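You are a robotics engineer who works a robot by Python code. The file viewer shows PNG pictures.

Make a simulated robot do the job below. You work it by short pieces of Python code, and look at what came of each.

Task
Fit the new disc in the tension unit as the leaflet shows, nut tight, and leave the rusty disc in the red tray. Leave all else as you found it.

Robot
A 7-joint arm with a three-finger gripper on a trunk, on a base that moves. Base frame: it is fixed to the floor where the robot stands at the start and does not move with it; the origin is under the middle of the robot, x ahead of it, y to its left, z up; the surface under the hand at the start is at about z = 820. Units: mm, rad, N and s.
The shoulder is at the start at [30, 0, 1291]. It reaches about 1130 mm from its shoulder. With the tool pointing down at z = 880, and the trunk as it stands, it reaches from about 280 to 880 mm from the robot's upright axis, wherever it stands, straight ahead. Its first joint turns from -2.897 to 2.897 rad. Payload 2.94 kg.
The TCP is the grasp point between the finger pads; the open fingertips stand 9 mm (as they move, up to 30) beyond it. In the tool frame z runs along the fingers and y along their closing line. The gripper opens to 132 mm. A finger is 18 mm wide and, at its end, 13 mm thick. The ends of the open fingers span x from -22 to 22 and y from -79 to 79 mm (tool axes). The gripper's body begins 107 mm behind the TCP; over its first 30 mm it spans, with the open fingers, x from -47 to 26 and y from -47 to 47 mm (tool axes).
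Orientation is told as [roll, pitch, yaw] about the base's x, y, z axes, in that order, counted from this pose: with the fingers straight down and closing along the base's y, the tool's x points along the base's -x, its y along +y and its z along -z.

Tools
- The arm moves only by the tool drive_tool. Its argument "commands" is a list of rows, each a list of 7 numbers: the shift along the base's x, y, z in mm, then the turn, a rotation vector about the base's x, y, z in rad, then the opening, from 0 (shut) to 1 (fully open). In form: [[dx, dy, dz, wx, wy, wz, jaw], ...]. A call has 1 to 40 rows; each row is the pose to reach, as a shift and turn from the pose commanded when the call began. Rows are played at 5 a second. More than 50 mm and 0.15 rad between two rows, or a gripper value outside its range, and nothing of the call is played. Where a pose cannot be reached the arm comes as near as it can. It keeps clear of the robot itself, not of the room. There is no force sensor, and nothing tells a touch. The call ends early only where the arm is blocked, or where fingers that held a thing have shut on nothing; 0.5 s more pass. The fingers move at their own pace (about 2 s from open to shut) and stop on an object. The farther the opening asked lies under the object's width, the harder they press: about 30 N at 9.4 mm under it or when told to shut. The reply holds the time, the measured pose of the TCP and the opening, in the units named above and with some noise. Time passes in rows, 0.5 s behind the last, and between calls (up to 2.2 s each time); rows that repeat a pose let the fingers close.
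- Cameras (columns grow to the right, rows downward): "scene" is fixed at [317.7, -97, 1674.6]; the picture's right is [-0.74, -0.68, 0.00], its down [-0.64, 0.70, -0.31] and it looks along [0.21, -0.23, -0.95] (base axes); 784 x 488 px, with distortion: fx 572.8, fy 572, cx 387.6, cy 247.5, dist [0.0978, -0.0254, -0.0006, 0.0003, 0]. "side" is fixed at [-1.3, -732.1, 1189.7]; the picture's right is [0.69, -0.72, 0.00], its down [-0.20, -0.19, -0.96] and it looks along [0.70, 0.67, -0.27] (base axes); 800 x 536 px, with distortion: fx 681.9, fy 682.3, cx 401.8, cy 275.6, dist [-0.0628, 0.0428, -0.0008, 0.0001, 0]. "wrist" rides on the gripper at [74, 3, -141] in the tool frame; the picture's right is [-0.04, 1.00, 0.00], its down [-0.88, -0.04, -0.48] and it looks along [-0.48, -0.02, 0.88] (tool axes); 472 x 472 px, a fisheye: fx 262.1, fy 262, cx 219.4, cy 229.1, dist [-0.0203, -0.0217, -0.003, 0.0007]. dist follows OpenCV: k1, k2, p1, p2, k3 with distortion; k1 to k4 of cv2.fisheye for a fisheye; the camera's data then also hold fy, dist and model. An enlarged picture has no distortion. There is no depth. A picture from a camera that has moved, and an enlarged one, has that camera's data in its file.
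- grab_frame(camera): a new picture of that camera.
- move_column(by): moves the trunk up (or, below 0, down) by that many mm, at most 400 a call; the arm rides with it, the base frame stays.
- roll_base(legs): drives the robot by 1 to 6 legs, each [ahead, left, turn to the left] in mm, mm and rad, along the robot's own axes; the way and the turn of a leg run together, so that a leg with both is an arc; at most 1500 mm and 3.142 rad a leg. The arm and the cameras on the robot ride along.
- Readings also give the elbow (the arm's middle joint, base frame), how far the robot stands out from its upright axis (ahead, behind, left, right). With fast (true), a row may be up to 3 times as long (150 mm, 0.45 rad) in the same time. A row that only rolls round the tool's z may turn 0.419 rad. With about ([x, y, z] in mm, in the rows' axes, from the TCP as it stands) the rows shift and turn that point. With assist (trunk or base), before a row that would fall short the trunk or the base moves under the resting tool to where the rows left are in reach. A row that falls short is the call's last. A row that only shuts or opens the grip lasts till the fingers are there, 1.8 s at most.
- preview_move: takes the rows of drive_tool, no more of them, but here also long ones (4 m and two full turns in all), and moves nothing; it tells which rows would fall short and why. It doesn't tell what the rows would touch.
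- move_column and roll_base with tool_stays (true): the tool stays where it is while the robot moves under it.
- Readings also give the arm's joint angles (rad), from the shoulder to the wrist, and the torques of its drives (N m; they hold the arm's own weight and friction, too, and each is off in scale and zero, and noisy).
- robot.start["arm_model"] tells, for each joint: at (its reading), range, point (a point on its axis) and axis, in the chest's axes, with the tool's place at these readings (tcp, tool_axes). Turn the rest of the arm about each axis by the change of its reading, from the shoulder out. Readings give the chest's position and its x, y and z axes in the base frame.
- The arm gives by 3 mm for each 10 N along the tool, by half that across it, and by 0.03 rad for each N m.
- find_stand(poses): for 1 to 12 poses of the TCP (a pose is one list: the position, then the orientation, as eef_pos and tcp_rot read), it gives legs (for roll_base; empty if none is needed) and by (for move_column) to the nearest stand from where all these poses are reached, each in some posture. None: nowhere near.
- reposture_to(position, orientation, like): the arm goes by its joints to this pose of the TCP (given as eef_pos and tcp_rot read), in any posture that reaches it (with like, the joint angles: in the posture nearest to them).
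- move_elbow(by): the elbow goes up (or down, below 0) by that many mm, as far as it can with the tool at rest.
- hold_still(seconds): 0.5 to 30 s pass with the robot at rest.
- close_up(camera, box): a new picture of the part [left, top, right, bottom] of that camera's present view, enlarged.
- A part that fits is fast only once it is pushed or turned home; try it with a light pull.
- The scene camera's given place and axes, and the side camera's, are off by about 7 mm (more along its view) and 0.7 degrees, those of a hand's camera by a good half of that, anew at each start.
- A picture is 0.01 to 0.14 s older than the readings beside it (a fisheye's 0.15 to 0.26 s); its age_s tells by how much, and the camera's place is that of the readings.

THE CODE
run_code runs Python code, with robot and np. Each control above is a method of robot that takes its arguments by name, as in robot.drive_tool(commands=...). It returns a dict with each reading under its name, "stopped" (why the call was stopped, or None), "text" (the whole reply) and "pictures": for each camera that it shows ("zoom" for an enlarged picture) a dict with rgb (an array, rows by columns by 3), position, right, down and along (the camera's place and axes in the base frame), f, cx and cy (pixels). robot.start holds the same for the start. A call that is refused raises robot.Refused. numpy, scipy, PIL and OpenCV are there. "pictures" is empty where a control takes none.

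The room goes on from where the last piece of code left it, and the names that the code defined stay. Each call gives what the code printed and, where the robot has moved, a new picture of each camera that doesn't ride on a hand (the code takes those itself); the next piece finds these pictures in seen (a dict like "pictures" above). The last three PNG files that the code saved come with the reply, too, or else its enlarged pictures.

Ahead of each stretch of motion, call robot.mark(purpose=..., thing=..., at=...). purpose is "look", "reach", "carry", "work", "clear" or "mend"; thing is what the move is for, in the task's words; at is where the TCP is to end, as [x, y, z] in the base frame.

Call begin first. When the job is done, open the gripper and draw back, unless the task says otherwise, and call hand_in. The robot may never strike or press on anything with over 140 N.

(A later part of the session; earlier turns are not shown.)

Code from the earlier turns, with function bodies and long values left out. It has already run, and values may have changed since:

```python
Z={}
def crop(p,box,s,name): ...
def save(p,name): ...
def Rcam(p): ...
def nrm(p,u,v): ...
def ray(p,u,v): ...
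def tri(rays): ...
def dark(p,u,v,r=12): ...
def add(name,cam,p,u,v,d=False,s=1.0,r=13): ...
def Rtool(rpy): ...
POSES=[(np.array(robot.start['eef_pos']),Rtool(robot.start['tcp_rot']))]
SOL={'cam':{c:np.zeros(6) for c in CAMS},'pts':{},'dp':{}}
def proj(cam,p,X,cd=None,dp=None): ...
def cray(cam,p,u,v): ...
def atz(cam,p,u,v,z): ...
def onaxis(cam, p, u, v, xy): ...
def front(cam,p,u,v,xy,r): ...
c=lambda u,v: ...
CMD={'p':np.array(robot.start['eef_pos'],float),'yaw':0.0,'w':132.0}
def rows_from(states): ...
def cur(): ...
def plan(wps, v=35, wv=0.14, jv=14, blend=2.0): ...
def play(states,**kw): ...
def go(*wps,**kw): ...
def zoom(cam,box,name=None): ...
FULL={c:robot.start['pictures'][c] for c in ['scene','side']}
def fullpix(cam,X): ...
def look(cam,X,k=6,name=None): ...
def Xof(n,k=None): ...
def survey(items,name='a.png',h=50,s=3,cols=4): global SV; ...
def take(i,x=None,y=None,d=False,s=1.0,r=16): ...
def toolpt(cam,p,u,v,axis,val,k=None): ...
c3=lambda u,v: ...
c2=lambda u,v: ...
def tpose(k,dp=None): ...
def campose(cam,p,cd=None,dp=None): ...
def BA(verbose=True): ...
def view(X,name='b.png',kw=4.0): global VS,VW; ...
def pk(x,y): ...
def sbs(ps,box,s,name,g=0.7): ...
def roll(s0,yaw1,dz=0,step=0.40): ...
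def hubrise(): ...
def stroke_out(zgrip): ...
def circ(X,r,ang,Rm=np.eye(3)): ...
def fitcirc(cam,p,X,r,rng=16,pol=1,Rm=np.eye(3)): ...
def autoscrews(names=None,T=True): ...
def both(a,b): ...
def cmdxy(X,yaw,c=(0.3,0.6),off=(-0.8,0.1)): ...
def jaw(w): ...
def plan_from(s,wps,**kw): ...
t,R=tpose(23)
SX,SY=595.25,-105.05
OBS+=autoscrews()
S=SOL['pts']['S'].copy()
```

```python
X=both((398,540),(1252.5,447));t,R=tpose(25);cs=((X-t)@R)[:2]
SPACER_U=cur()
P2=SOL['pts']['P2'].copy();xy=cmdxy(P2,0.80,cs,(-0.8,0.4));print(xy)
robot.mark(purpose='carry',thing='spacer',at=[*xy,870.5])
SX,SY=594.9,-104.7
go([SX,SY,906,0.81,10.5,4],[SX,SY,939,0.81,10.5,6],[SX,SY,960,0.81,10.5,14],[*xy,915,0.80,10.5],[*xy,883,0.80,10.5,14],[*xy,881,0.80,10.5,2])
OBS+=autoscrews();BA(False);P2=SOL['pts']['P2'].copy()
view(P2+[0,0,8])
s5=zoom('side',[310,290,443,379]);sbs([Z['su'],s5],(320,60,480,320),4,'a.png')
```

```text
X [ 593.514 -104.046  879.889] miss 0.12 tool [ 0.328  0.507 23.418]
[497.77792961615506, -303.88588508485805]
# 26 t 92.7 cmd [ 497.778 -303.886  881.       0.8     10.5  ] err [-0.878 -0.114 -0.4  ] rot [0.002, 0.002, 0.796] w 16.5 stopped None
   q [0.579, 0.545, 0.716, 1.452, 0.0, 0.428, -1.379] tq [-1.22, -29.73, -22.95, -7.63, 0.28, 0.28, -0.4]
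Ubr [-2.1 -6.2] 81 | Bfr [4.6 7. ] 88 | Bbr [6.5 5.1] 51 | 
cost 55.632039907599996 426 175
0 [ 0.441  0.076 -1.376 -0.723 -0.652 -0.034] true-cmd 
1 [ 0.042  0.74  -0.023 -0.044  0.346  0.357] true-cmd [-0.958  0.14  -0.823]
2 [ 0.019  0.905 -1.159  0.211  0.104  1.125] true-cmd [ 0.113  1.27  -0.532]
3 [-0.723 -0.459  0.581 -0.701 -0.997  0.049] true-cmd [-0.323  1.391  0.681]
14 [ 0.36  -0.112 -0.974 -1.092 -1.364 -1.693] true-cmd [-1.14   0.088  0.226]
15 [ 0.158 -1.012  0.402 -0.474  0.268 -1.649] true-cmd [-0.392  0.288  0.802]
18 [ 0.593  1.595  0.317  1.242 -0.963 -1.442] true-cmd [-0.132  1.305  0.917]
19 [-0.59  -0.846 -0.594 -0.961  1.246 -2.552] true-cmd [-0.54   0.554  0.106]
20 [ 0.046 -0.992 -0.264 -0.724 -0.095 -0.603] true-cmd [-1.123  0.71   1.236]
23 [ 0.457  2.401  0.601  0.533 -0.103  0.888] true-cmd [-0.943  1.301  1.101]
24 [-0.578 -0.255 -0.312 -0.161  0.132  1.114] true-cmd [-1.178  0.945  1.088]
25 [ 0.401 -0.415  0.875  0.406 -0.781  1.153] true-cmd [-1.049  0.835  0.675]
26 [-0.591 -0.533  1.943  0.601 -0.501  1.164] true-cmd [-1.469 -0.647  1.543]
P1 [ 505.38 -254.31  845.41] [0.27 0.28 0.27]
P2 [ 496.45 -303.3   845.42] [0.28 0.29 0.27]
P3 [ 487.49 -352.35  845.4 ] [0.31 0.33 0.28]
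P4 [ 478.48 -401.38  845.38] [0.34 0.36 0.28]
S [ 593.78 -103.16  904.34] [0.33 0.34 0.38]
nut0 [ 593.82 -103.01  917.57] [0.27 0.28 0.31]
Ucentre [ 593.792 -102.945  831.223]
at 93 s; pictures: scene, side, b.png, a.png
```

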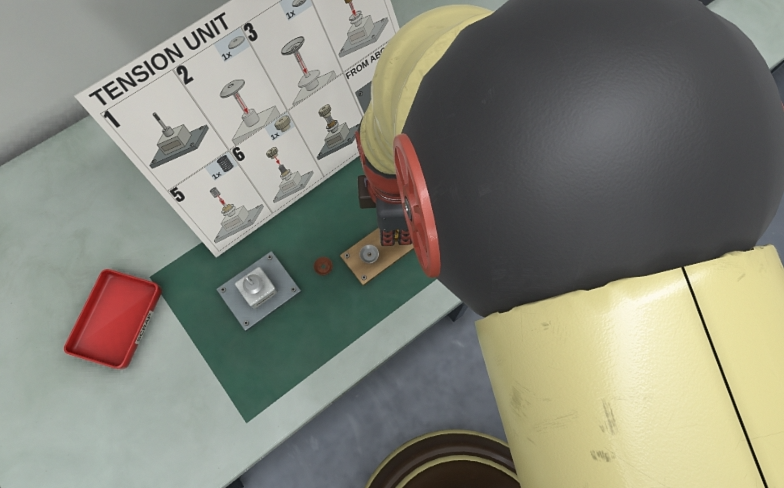

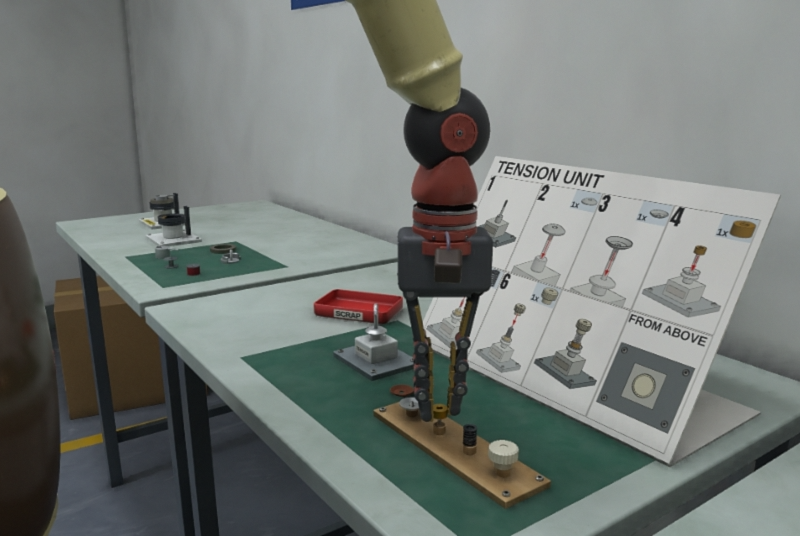

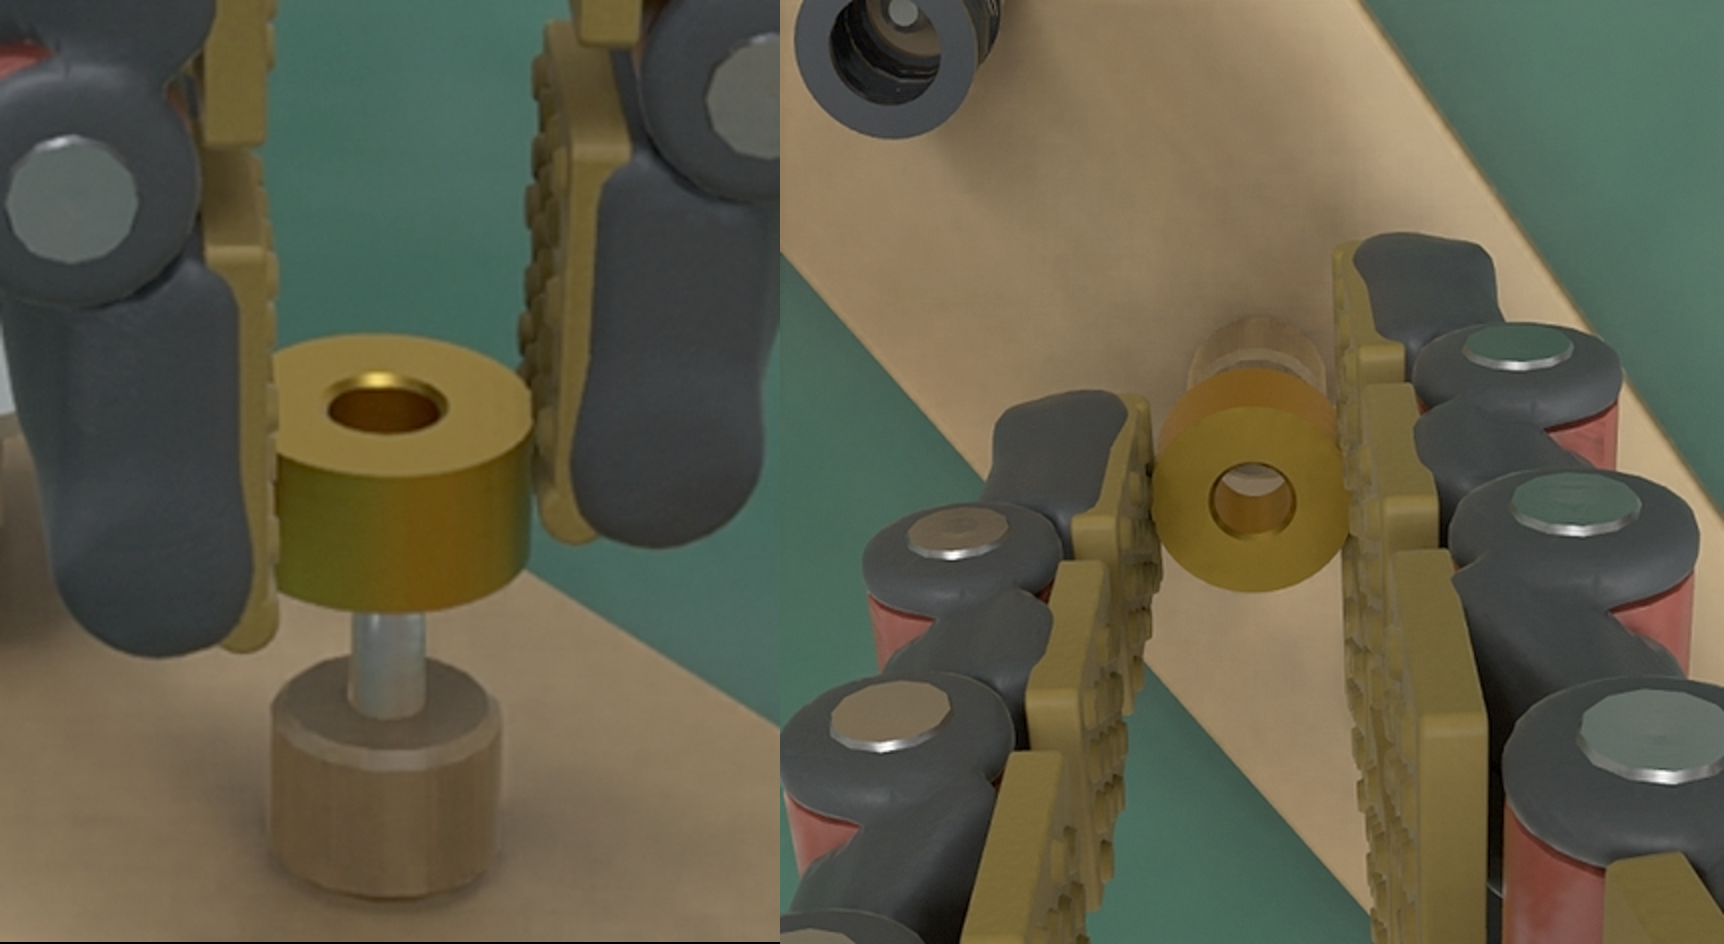

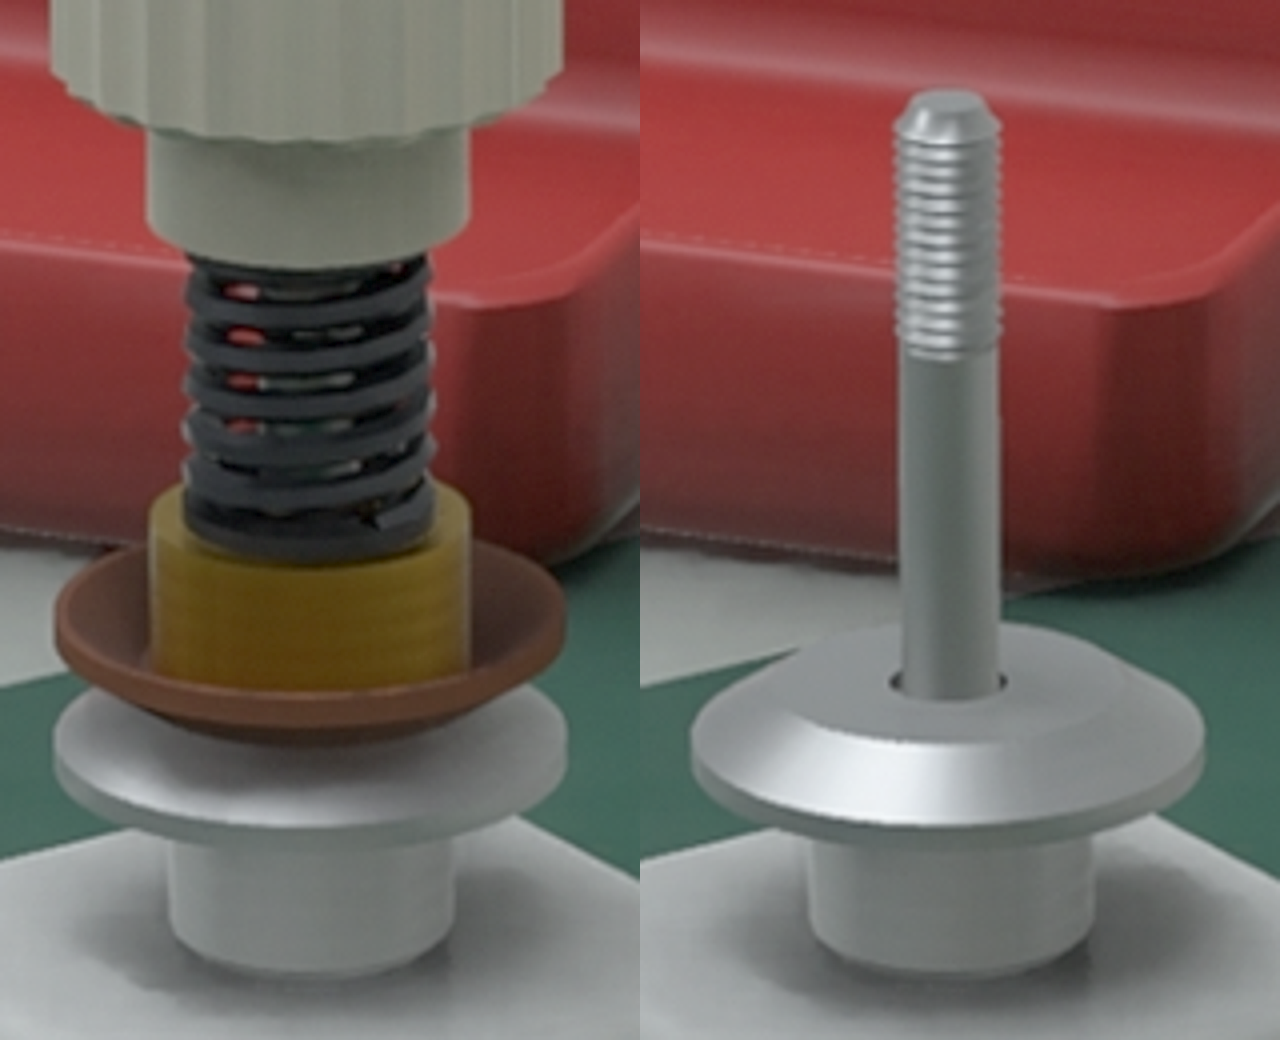

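```python
X=both((386,403),(1253,500));d=P2-X;zb=front(*pk(382,613),X,9.05);print(d,zb)
D0=atz('scene',FULL['scene'],323,266,823)
Z['rs']=look('scene',D0);Z['rd']=look('side',D0);Z['rw']=look('wrist',D0)
crop(Z['rs'],(292,144,492,344),4,'a.png');crop(Z['rd'],(280,170,520,370),4,'b.png');save(Z['rs'],'c.png');print(D0)
```

```text
X [ 495.937 -303.569  858.379] miss 0.67 tool [-0.459  0.89  24.165]
[  0.51    0.266 -12.957] 849.3719415137966
[ 549.335 -195.555  823.   ]
at 93 s; pictures: a.png, b.png, c.png
```

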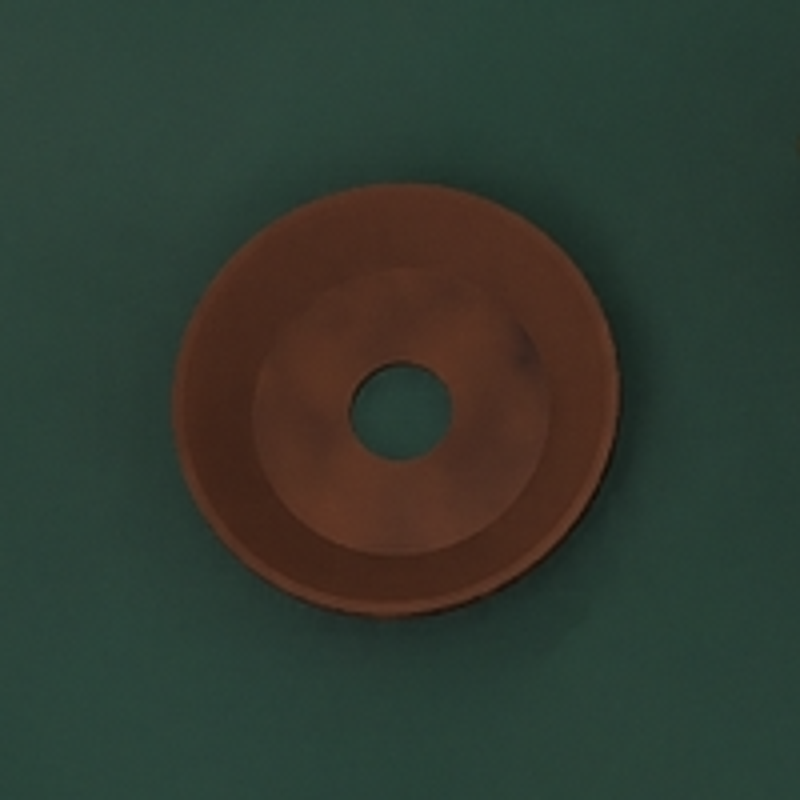

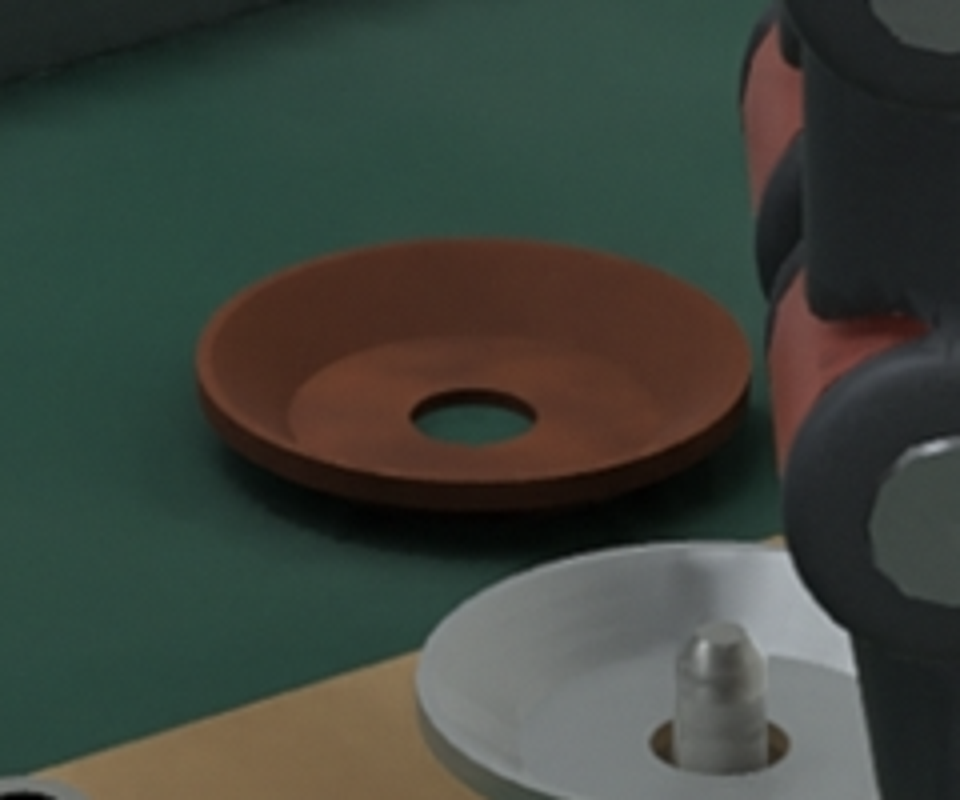

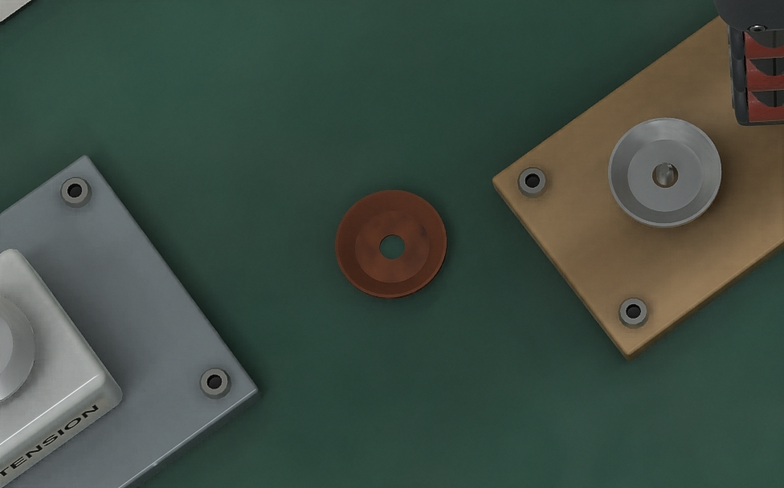

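```python
c4=lambda o,u,v:(o[0]+(u+.5)/4-.5,o[1]+(v+.5)/4-.5)
DH,e=tri([cray('scene',Z['rs'],*c4((292,144),401,410)),cray('side',Z['rd'],*c4((280,170),474,417))]);print(DH,e)
DR,e=tri([cray('scene',Z['rs'],*c4((292,144),395,398)),cray('side',Z['rd'],*c4((280,170),474,360))]);print(DR,e)
p=CMD['p']+[d[0]*0.8,d[1]*0.8,838.35-zb]
go([p[0],p[1],CMD['p'][2]-2.5,0.80,10.5,3.5],[*p,0.80,10.5,3.5])
view(P2+[0,0,3])
```

```text
[ 548.943 -195.638  821.651] [np.float64(0.030619334386424536), np.float64(0.030619334386346828)]
[ 548.927 -195.586  824.886] [np.float64(0.004858334849092182), np.float64(0.004858334849051504)]
# 27 t 94.8 cmd [ 498.186 -303.673  869.978    0.8     10.5  ] err [-0.686  0.673  0.822] rot [0.002, 0.002, 0.796] w 16.5 stopped None
   q [0.578, 0.565, 0.719, 1.438, 0.0, 0.415, -1.375] tq [-2.15, -29.46, -22.64, -7.03, 0.34, 0.28, -0.33]
at 95 s; pictures: scene, side, b.png
```

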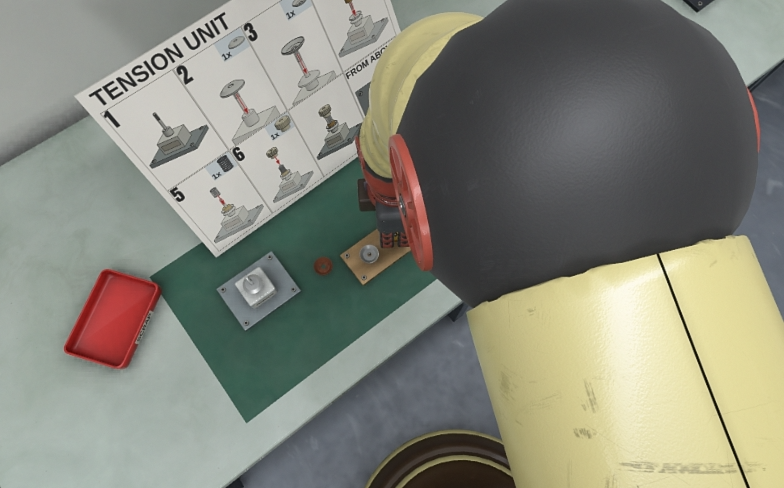

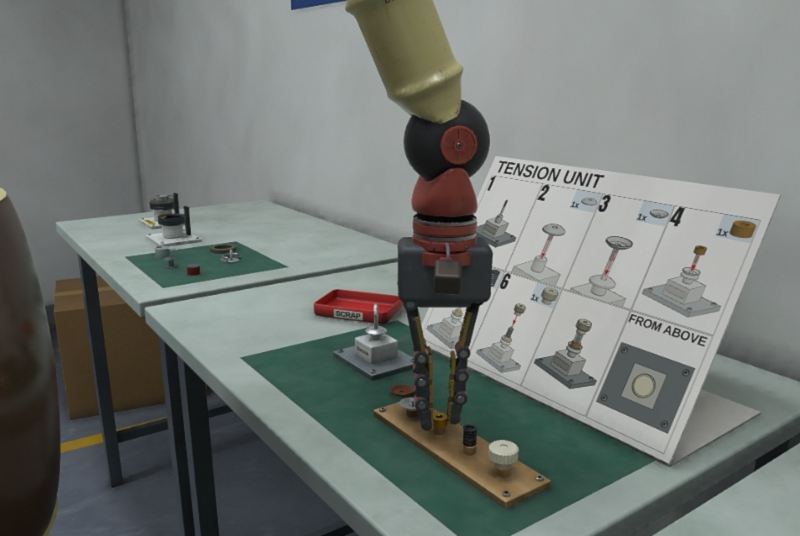

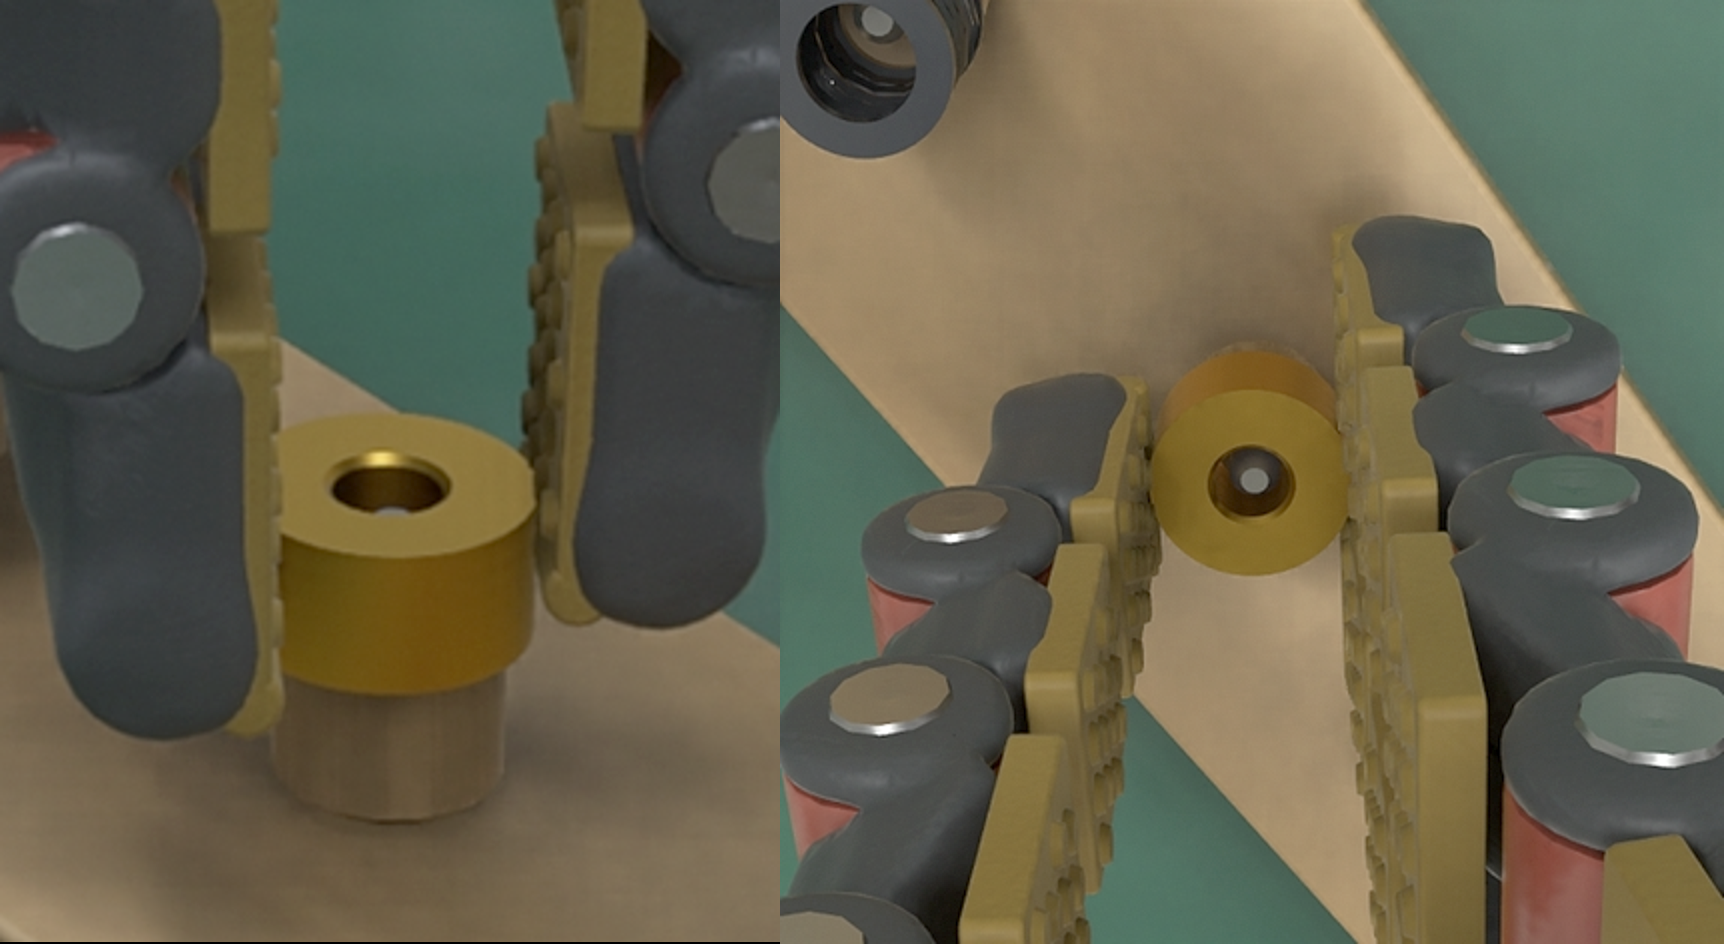

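```python
SPACERPEG=cur();p=CMD['p'].copy()
robot.mark(purpose='clear',thing='spacer',at=[p[0],p[1],890])
st=jaw(25);play(st+plan_from(st[-1],[[p[0],p[1],890,0.80,25,12]],blend=1.0))
xy=cmdxy(DR,0.80,(0,0.5),(-1.0,0.5));print(xy)
robot.mark(purpose='mend',thing='rusty disc',at=[*xy,849.5])
go([505,-288,905,0.80,32],[*xy,905,0.80,39],[*xy,854,0.80,39,13],[*xy,851.5,0.80,39,2.2])
OBS+=autoscrews();BA(False)
DR,e=tri([cray('scene',Z['rs'],*c4((292,144),395,398)),cray('side',Z['rd'],*c4((280,170),474,360))])
t,R=tpose(len(POSES)-1);print(DR,'disc in tool',(DR-t)@R)
view(DR+[0,0,5])
```

```text
# 28 t 96.6 cmd [ 498.186 -303.673  890.       0.8     25.   ] err [-1.686  0.873  0.9  ] rot [0.002, 0.002, 0.798] w 25.4 stopped None
   q [0.578, 0.527, 0.71, 1.463, 0.002, 0.44, -1.379] tq [-1.45, -27.87, -23.17, -7.98, 0.46, 0.43, -0.34]
[550.2860922468598, -196.4339816425059]
# 29 t 99.0 cmd [ 550.286 -196.434  851.5      0.8     39.   ] err [-0.686  1.434  1.   ] rot [0.006, 0.002, 0.797] w 37.6 stopped None
   q [0.363, 0.599, 0.728, 1.419, 0.003, 0.396, -1.164] tq [-1.46, -29.76, -22.16, -6.98, 0.46, 0.28, -0.33]
Ubr [ 3.4 -5. ] 76 | Bfl [2.4 3.8] 125 | Bbl [6.1 1.4] 43 | 
cost 58.001099057897235 438 181
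0 [ 0.393  0.077 -1.43  -0.741 -0.502 -0.006] true-cmd 
1 [ 0.036  0.797 -0.1    0.026  0.38   0.36 ] true-cmd [-0.964  0.197 -0.9  ]
2 [ 0.043  0.99  -1.257  0.25   0.098  1.103] true-cmd [ 0.137  1.355 -0.629]
3 [-0.693 -0.372  0.498 -0.688 -0.999  0.002] true-cmd [-0.293  1.478  0.598]
14 [ 0.376 -0.042 -1.065 -0.99  -1.431 -1.79 ] true-cmd [-1.124  0.158  0.135]
15 [ 0.144 -0.999  0.297 -0.612  0.37  -1.676] true-cmd [-0.406  0.301  0.697]
18 [ 0.605  1.677  0.203  1.328 -0.987 -1.52 ] true-cmd [-0.12   1.387  0.803]
19 [-0.58  -0.765 -0.71  -0.872  1.211 -2.627] true-cmd [-0.53   0.635 -0.01 ]
20 [ 0.036 -0.969 -0.376 -0.771 -0.087 -0.646] true-cmd [-1.133  0.733  1.124]
23 [ 0.469  2.486  0.483  0.604 -0.13   0.81 ] true-cmd [-0.931  1.386  0.983]
24 [-0.566 -0.172 -0.43  -0.069  0.103  1.042] true-cmd [-1.166  1.028  0.97 ]
25 [ 0.413 -0.331  0.755  0.494 -0.812  1.079] true-cmd [-1.037  0.919  0.555]
26 [-0.6   -0.504  1.802  0.525 -0.453  1.196] true-cmd [-1.477 -0.618  1.402]
29 [-0.034 -0.607  1.313  0.181 -0.414  0.583] true-cmd [-0.72   0.827  2.313]
P1 [ 505.37 -254.26  845.42] [0.26 0.28 0.27]
P2 [ 496.43 -303.27  845.43] [0.27 0.29 0.27]
P3 [ 487.47 -352.33  845.41] [0.3  0.32 0.28]
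P4 [ 478.46 -401.37  845.39] [0.34 0.36 0.28]
S [ 593.78 -103.08  904.36] [0.33 0.33 0.38]
nut0 [ 593.84 -102.92  917.59] [0.26 0.27 0.31]
Ucentre [ 593.811 -102.854  831.215]
[ 548.932 -195.521  824.884] disc in tool [ 0.336  0.345 28.932]
at 99 s; pictures: scene, side, b.png
```

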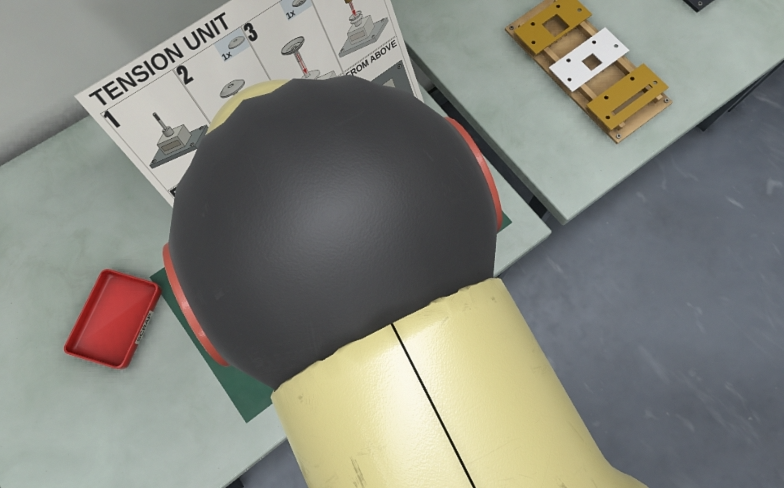

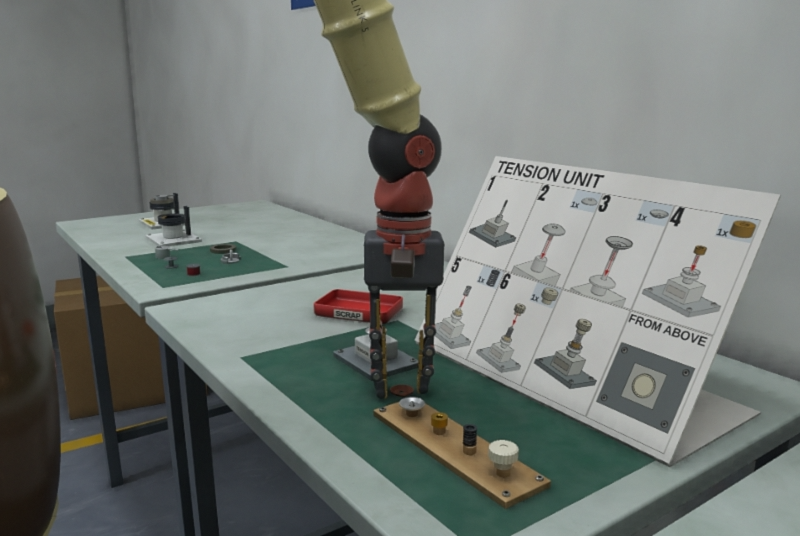

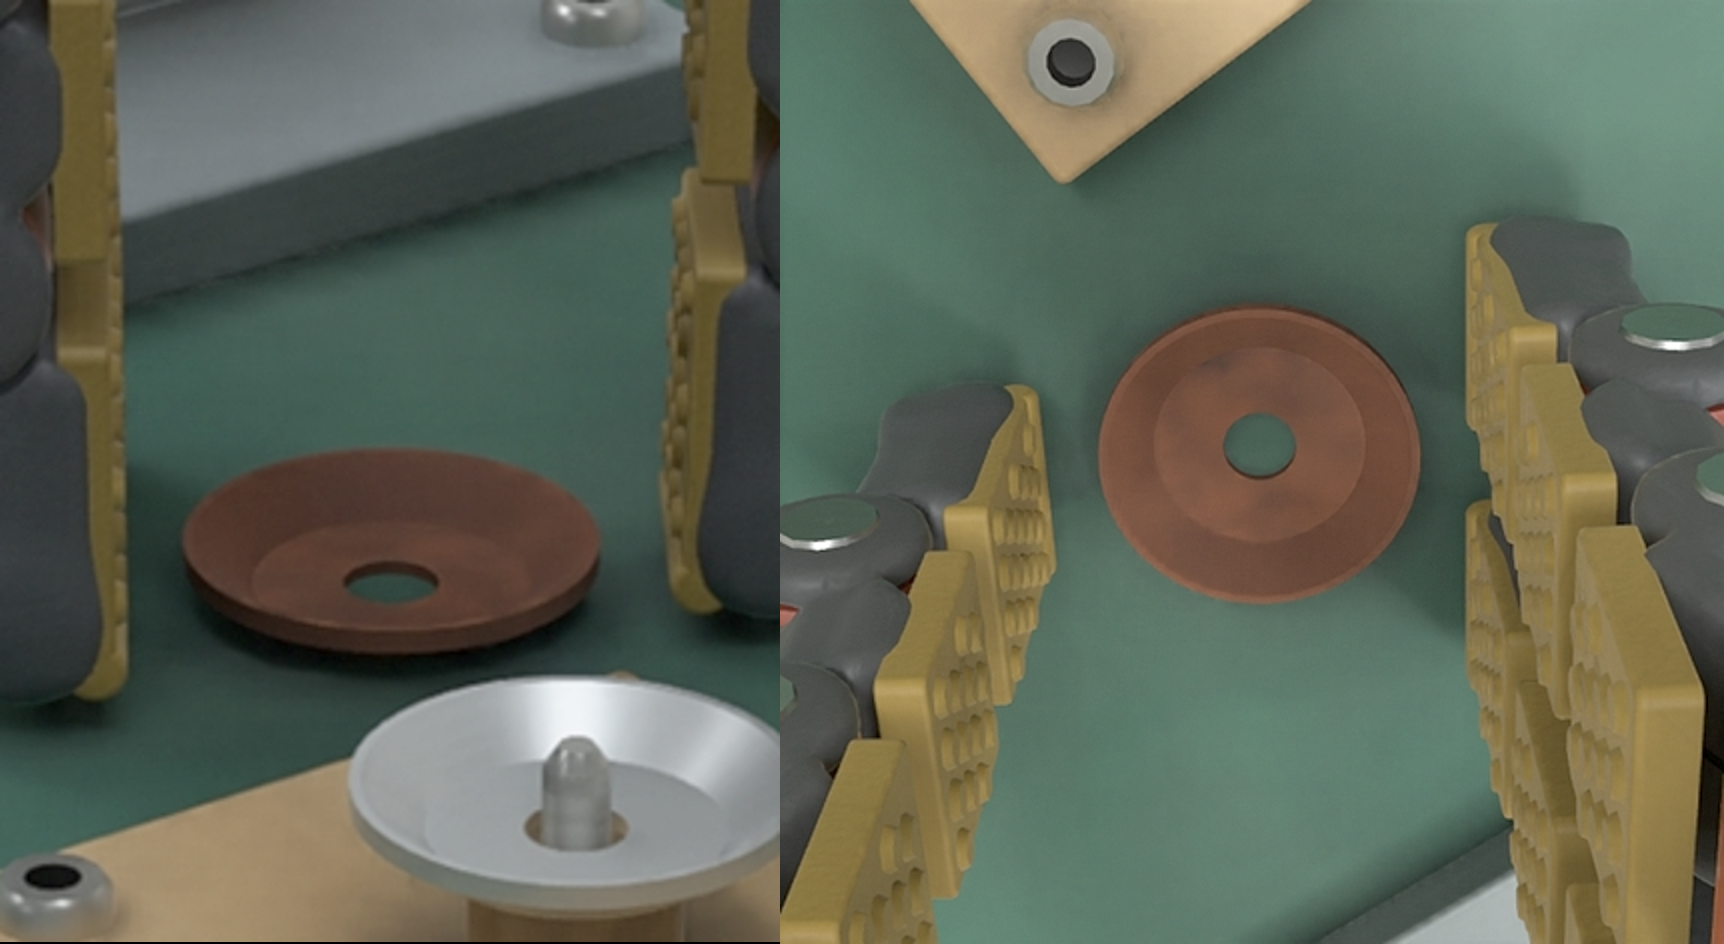

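```python
t,R=tpose(29);zs=[]
for a in [toolpt(*pk(100,702),0,22),toolpt(*pk(700,615),0,9),toolpt(*pk(35,705),0,22)]: print(a,t+R@a);zs.append((t+R@a)[2])
dz=821.2-np.mean(zs);print(dz);assert -4.5<dz<0
p=CMD['p']+[0,0,dz]
play([np.array([p[0],p[1],p[2]+1,0.8,39]),np.array([*p,0.8,35]),np.array([*p,0.8,21.5])])
view(DR+[0,0,5])
Z['tr']=look('scene',[725,74,830],k=4);Z['trs']=look('side',[725,74,830]);save(np.vstack([Z['tr']['rgb'],Z['trs']['rgb'][:,:784]]),'a.png')
```

```text
[22.    20.655 30.577] [ 519.257 -196.835  823.392]
[  9.    -20.735  30.546] [ 557.958 -216.44   823.16 ]
[22.    25.061 30.788] [ 516.103 -193.758  823.206]
-2.052626214372367
# 30 t 100.3 cmd [ 550.286 -196.434  849.447    0.8     21.5  ] err [-1.286  1.934 -0.347] rot [-0.002, 0.004, 0.799] w 27.8 stopped None
   q [0.361, 0.6, 0.733, 1.419, -0.005, 0.384, -1.154] tq [-1.83, -29.23, -21.94, -6.66, 0.3, 0.28, -0.25]
at 100 s; pictures: scene, side, b.png, a.png
```

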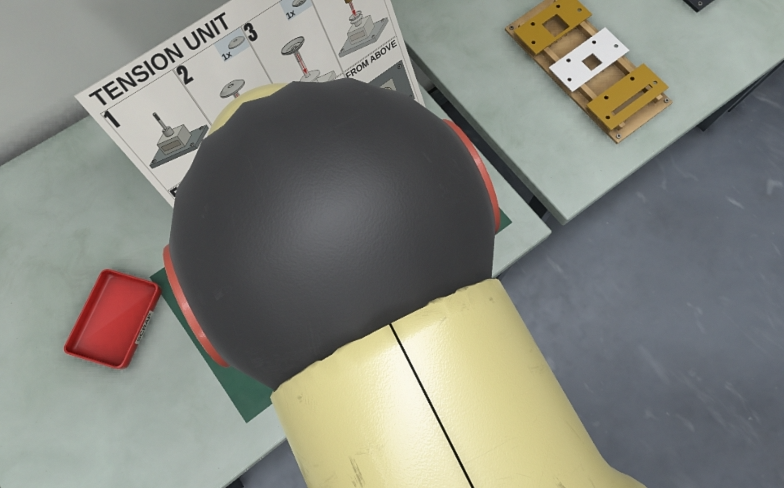

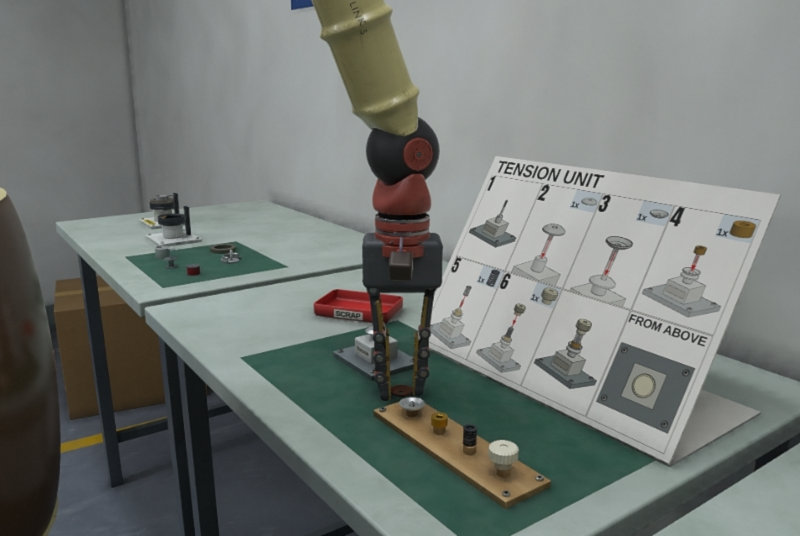

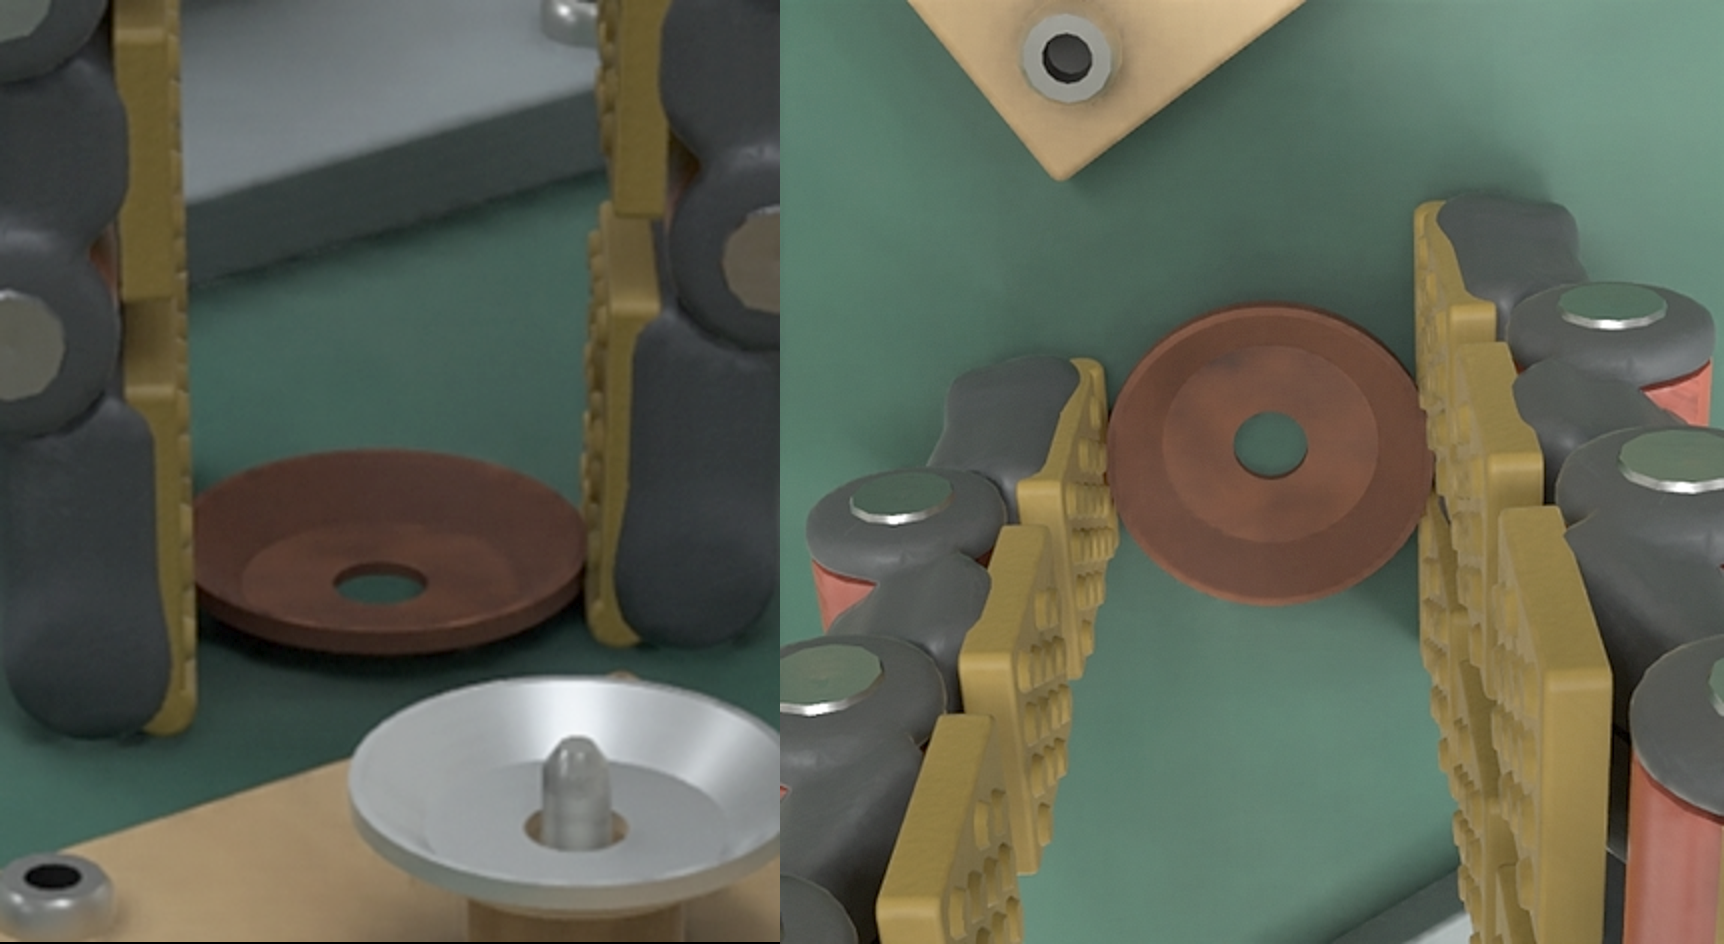

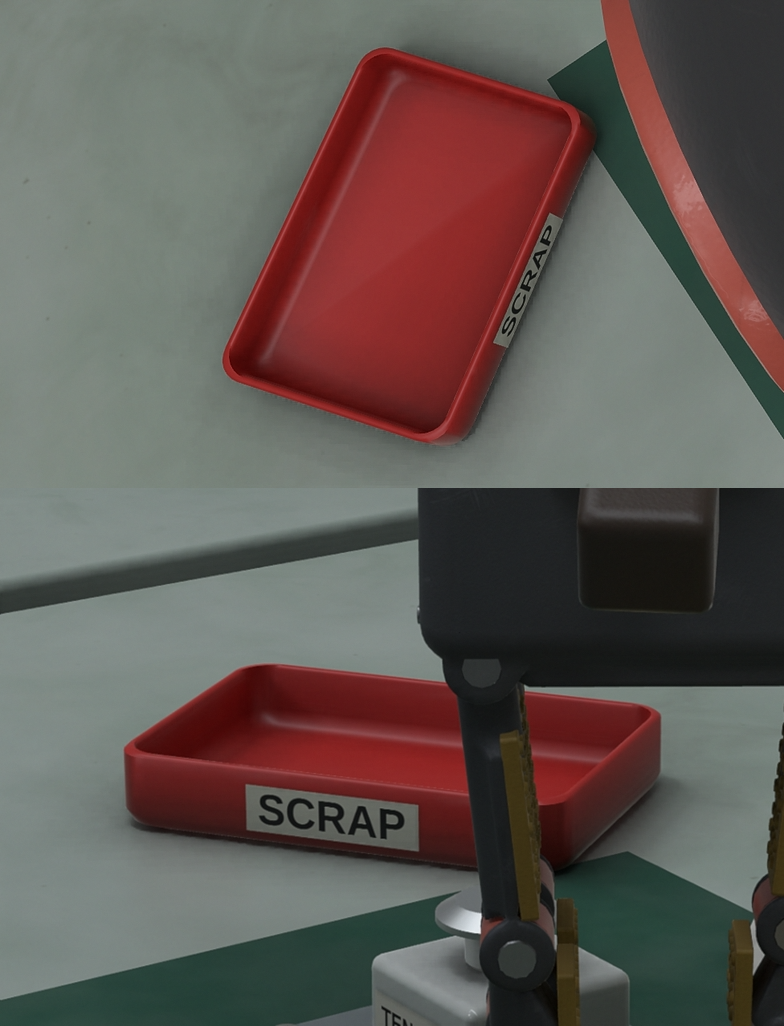

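```python
for a,b in [((549,213),(418,804-488)),((493,343),(246,785-488)),((562,218),(418,851-488))]: print(tri([cray('scene',Z['tr'],*a),cray('side',Z['trs'],*b)]))
for a,b in [((374,51),(651,707-488)),((228,370),(262,666-488)),((440,441),(127,748-488))]: print(tri([cray('scene',Z['tr'],*a),cray('side',Z['trs'],*b)]))
C=np.array([atz('scene',Z['tr'],*uv,841) for uv in [(370,43),(588,108),(440,447),(217,372)]]);print(C,C.mean(0),np.linalg.norm(C-np.roll(C,1,0),axis=1))
print(tri([cray('scene',Z['tr'],268,362),cray('side',Z['trs'],268,724-488)]))
print(atz('scene',FULL['scene'],76,96,1085))
```

```text
(array([685.456,  24.435, 837.831]), [np.float64(0.1410912576930039), np.float64(0.1410912576930243)])
(array([664.273,  69.489, 837.326]), [np.float64(0.16147611557031205), np.float64(0.16147611557008476)])
(array([685.875,  24.477, 824.656]), [np.float64(0.31002581527120227), np.float64(0.31002581527118733)])
(array([778.095,  27.935, 842.939]), [np.float64(0.4085627528209598), np.float64(0.4085627528209328)])
(array([727.252, 138.66 , 841.09 ]), [np.float64(1.687154874319646), np.float64(1.6871548743195979)])
(array([649.927, 103.283, 842.964]), [np.float64(1.0230739032346023), np.float64(1.0230739032345484)])
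[[783.092  27.008 841.   ]
 [703.397 -11.658 841.   ]
 [648.183 105.621 841.   ]
 [728.139 142.661 841.   ]] [715.703  65.908 841.   ] [128.044  88.579 129.626  88.118]
(array([724.979, 131.826, 825.9  ]), [np.float64(0.31613263459195295), np.float64(0.31613263459190727)])
[ 839.571 -116.243 1085.   ]
at 100 s; pictures: none, as the robot has not moved
```

```python
p=CMD['p'].copy()
robot.mark(purpose='carry',thing='rusty disc',at=[716.5,65.5,853])
go([p[0],p[1],856,0.8,21.5,6],[p[0],p[1],925,0.8,21.5,22],[565,-160,962,0.75,21.5,28],[650,-30,962,0.55,21.5,30],[716.5,65.5,905,0.44,21.5,28],[716.5,65.5,859,0.44,21.5,14],[716.5,65.5,853,0.44,21.5,3.5])
view([716,66,830],kw=2.5)
```

```text
# 31 t 105.9 cmd [716.5   65.5  853.     0.44  21.5 ] err [-0.7 -0.4  1.1] rot [0.003, -0.002, 0.44] w 27.8 stopped None
   q [-0.093, 0.867, 0.539, 1.086, 0.007, 0.642, -0.353] tq [-1.83, -36.04, -25.24, -9.83, 0.44, 0.27, -0.3]
at 106 s; pictures: scene, side, b.png
```

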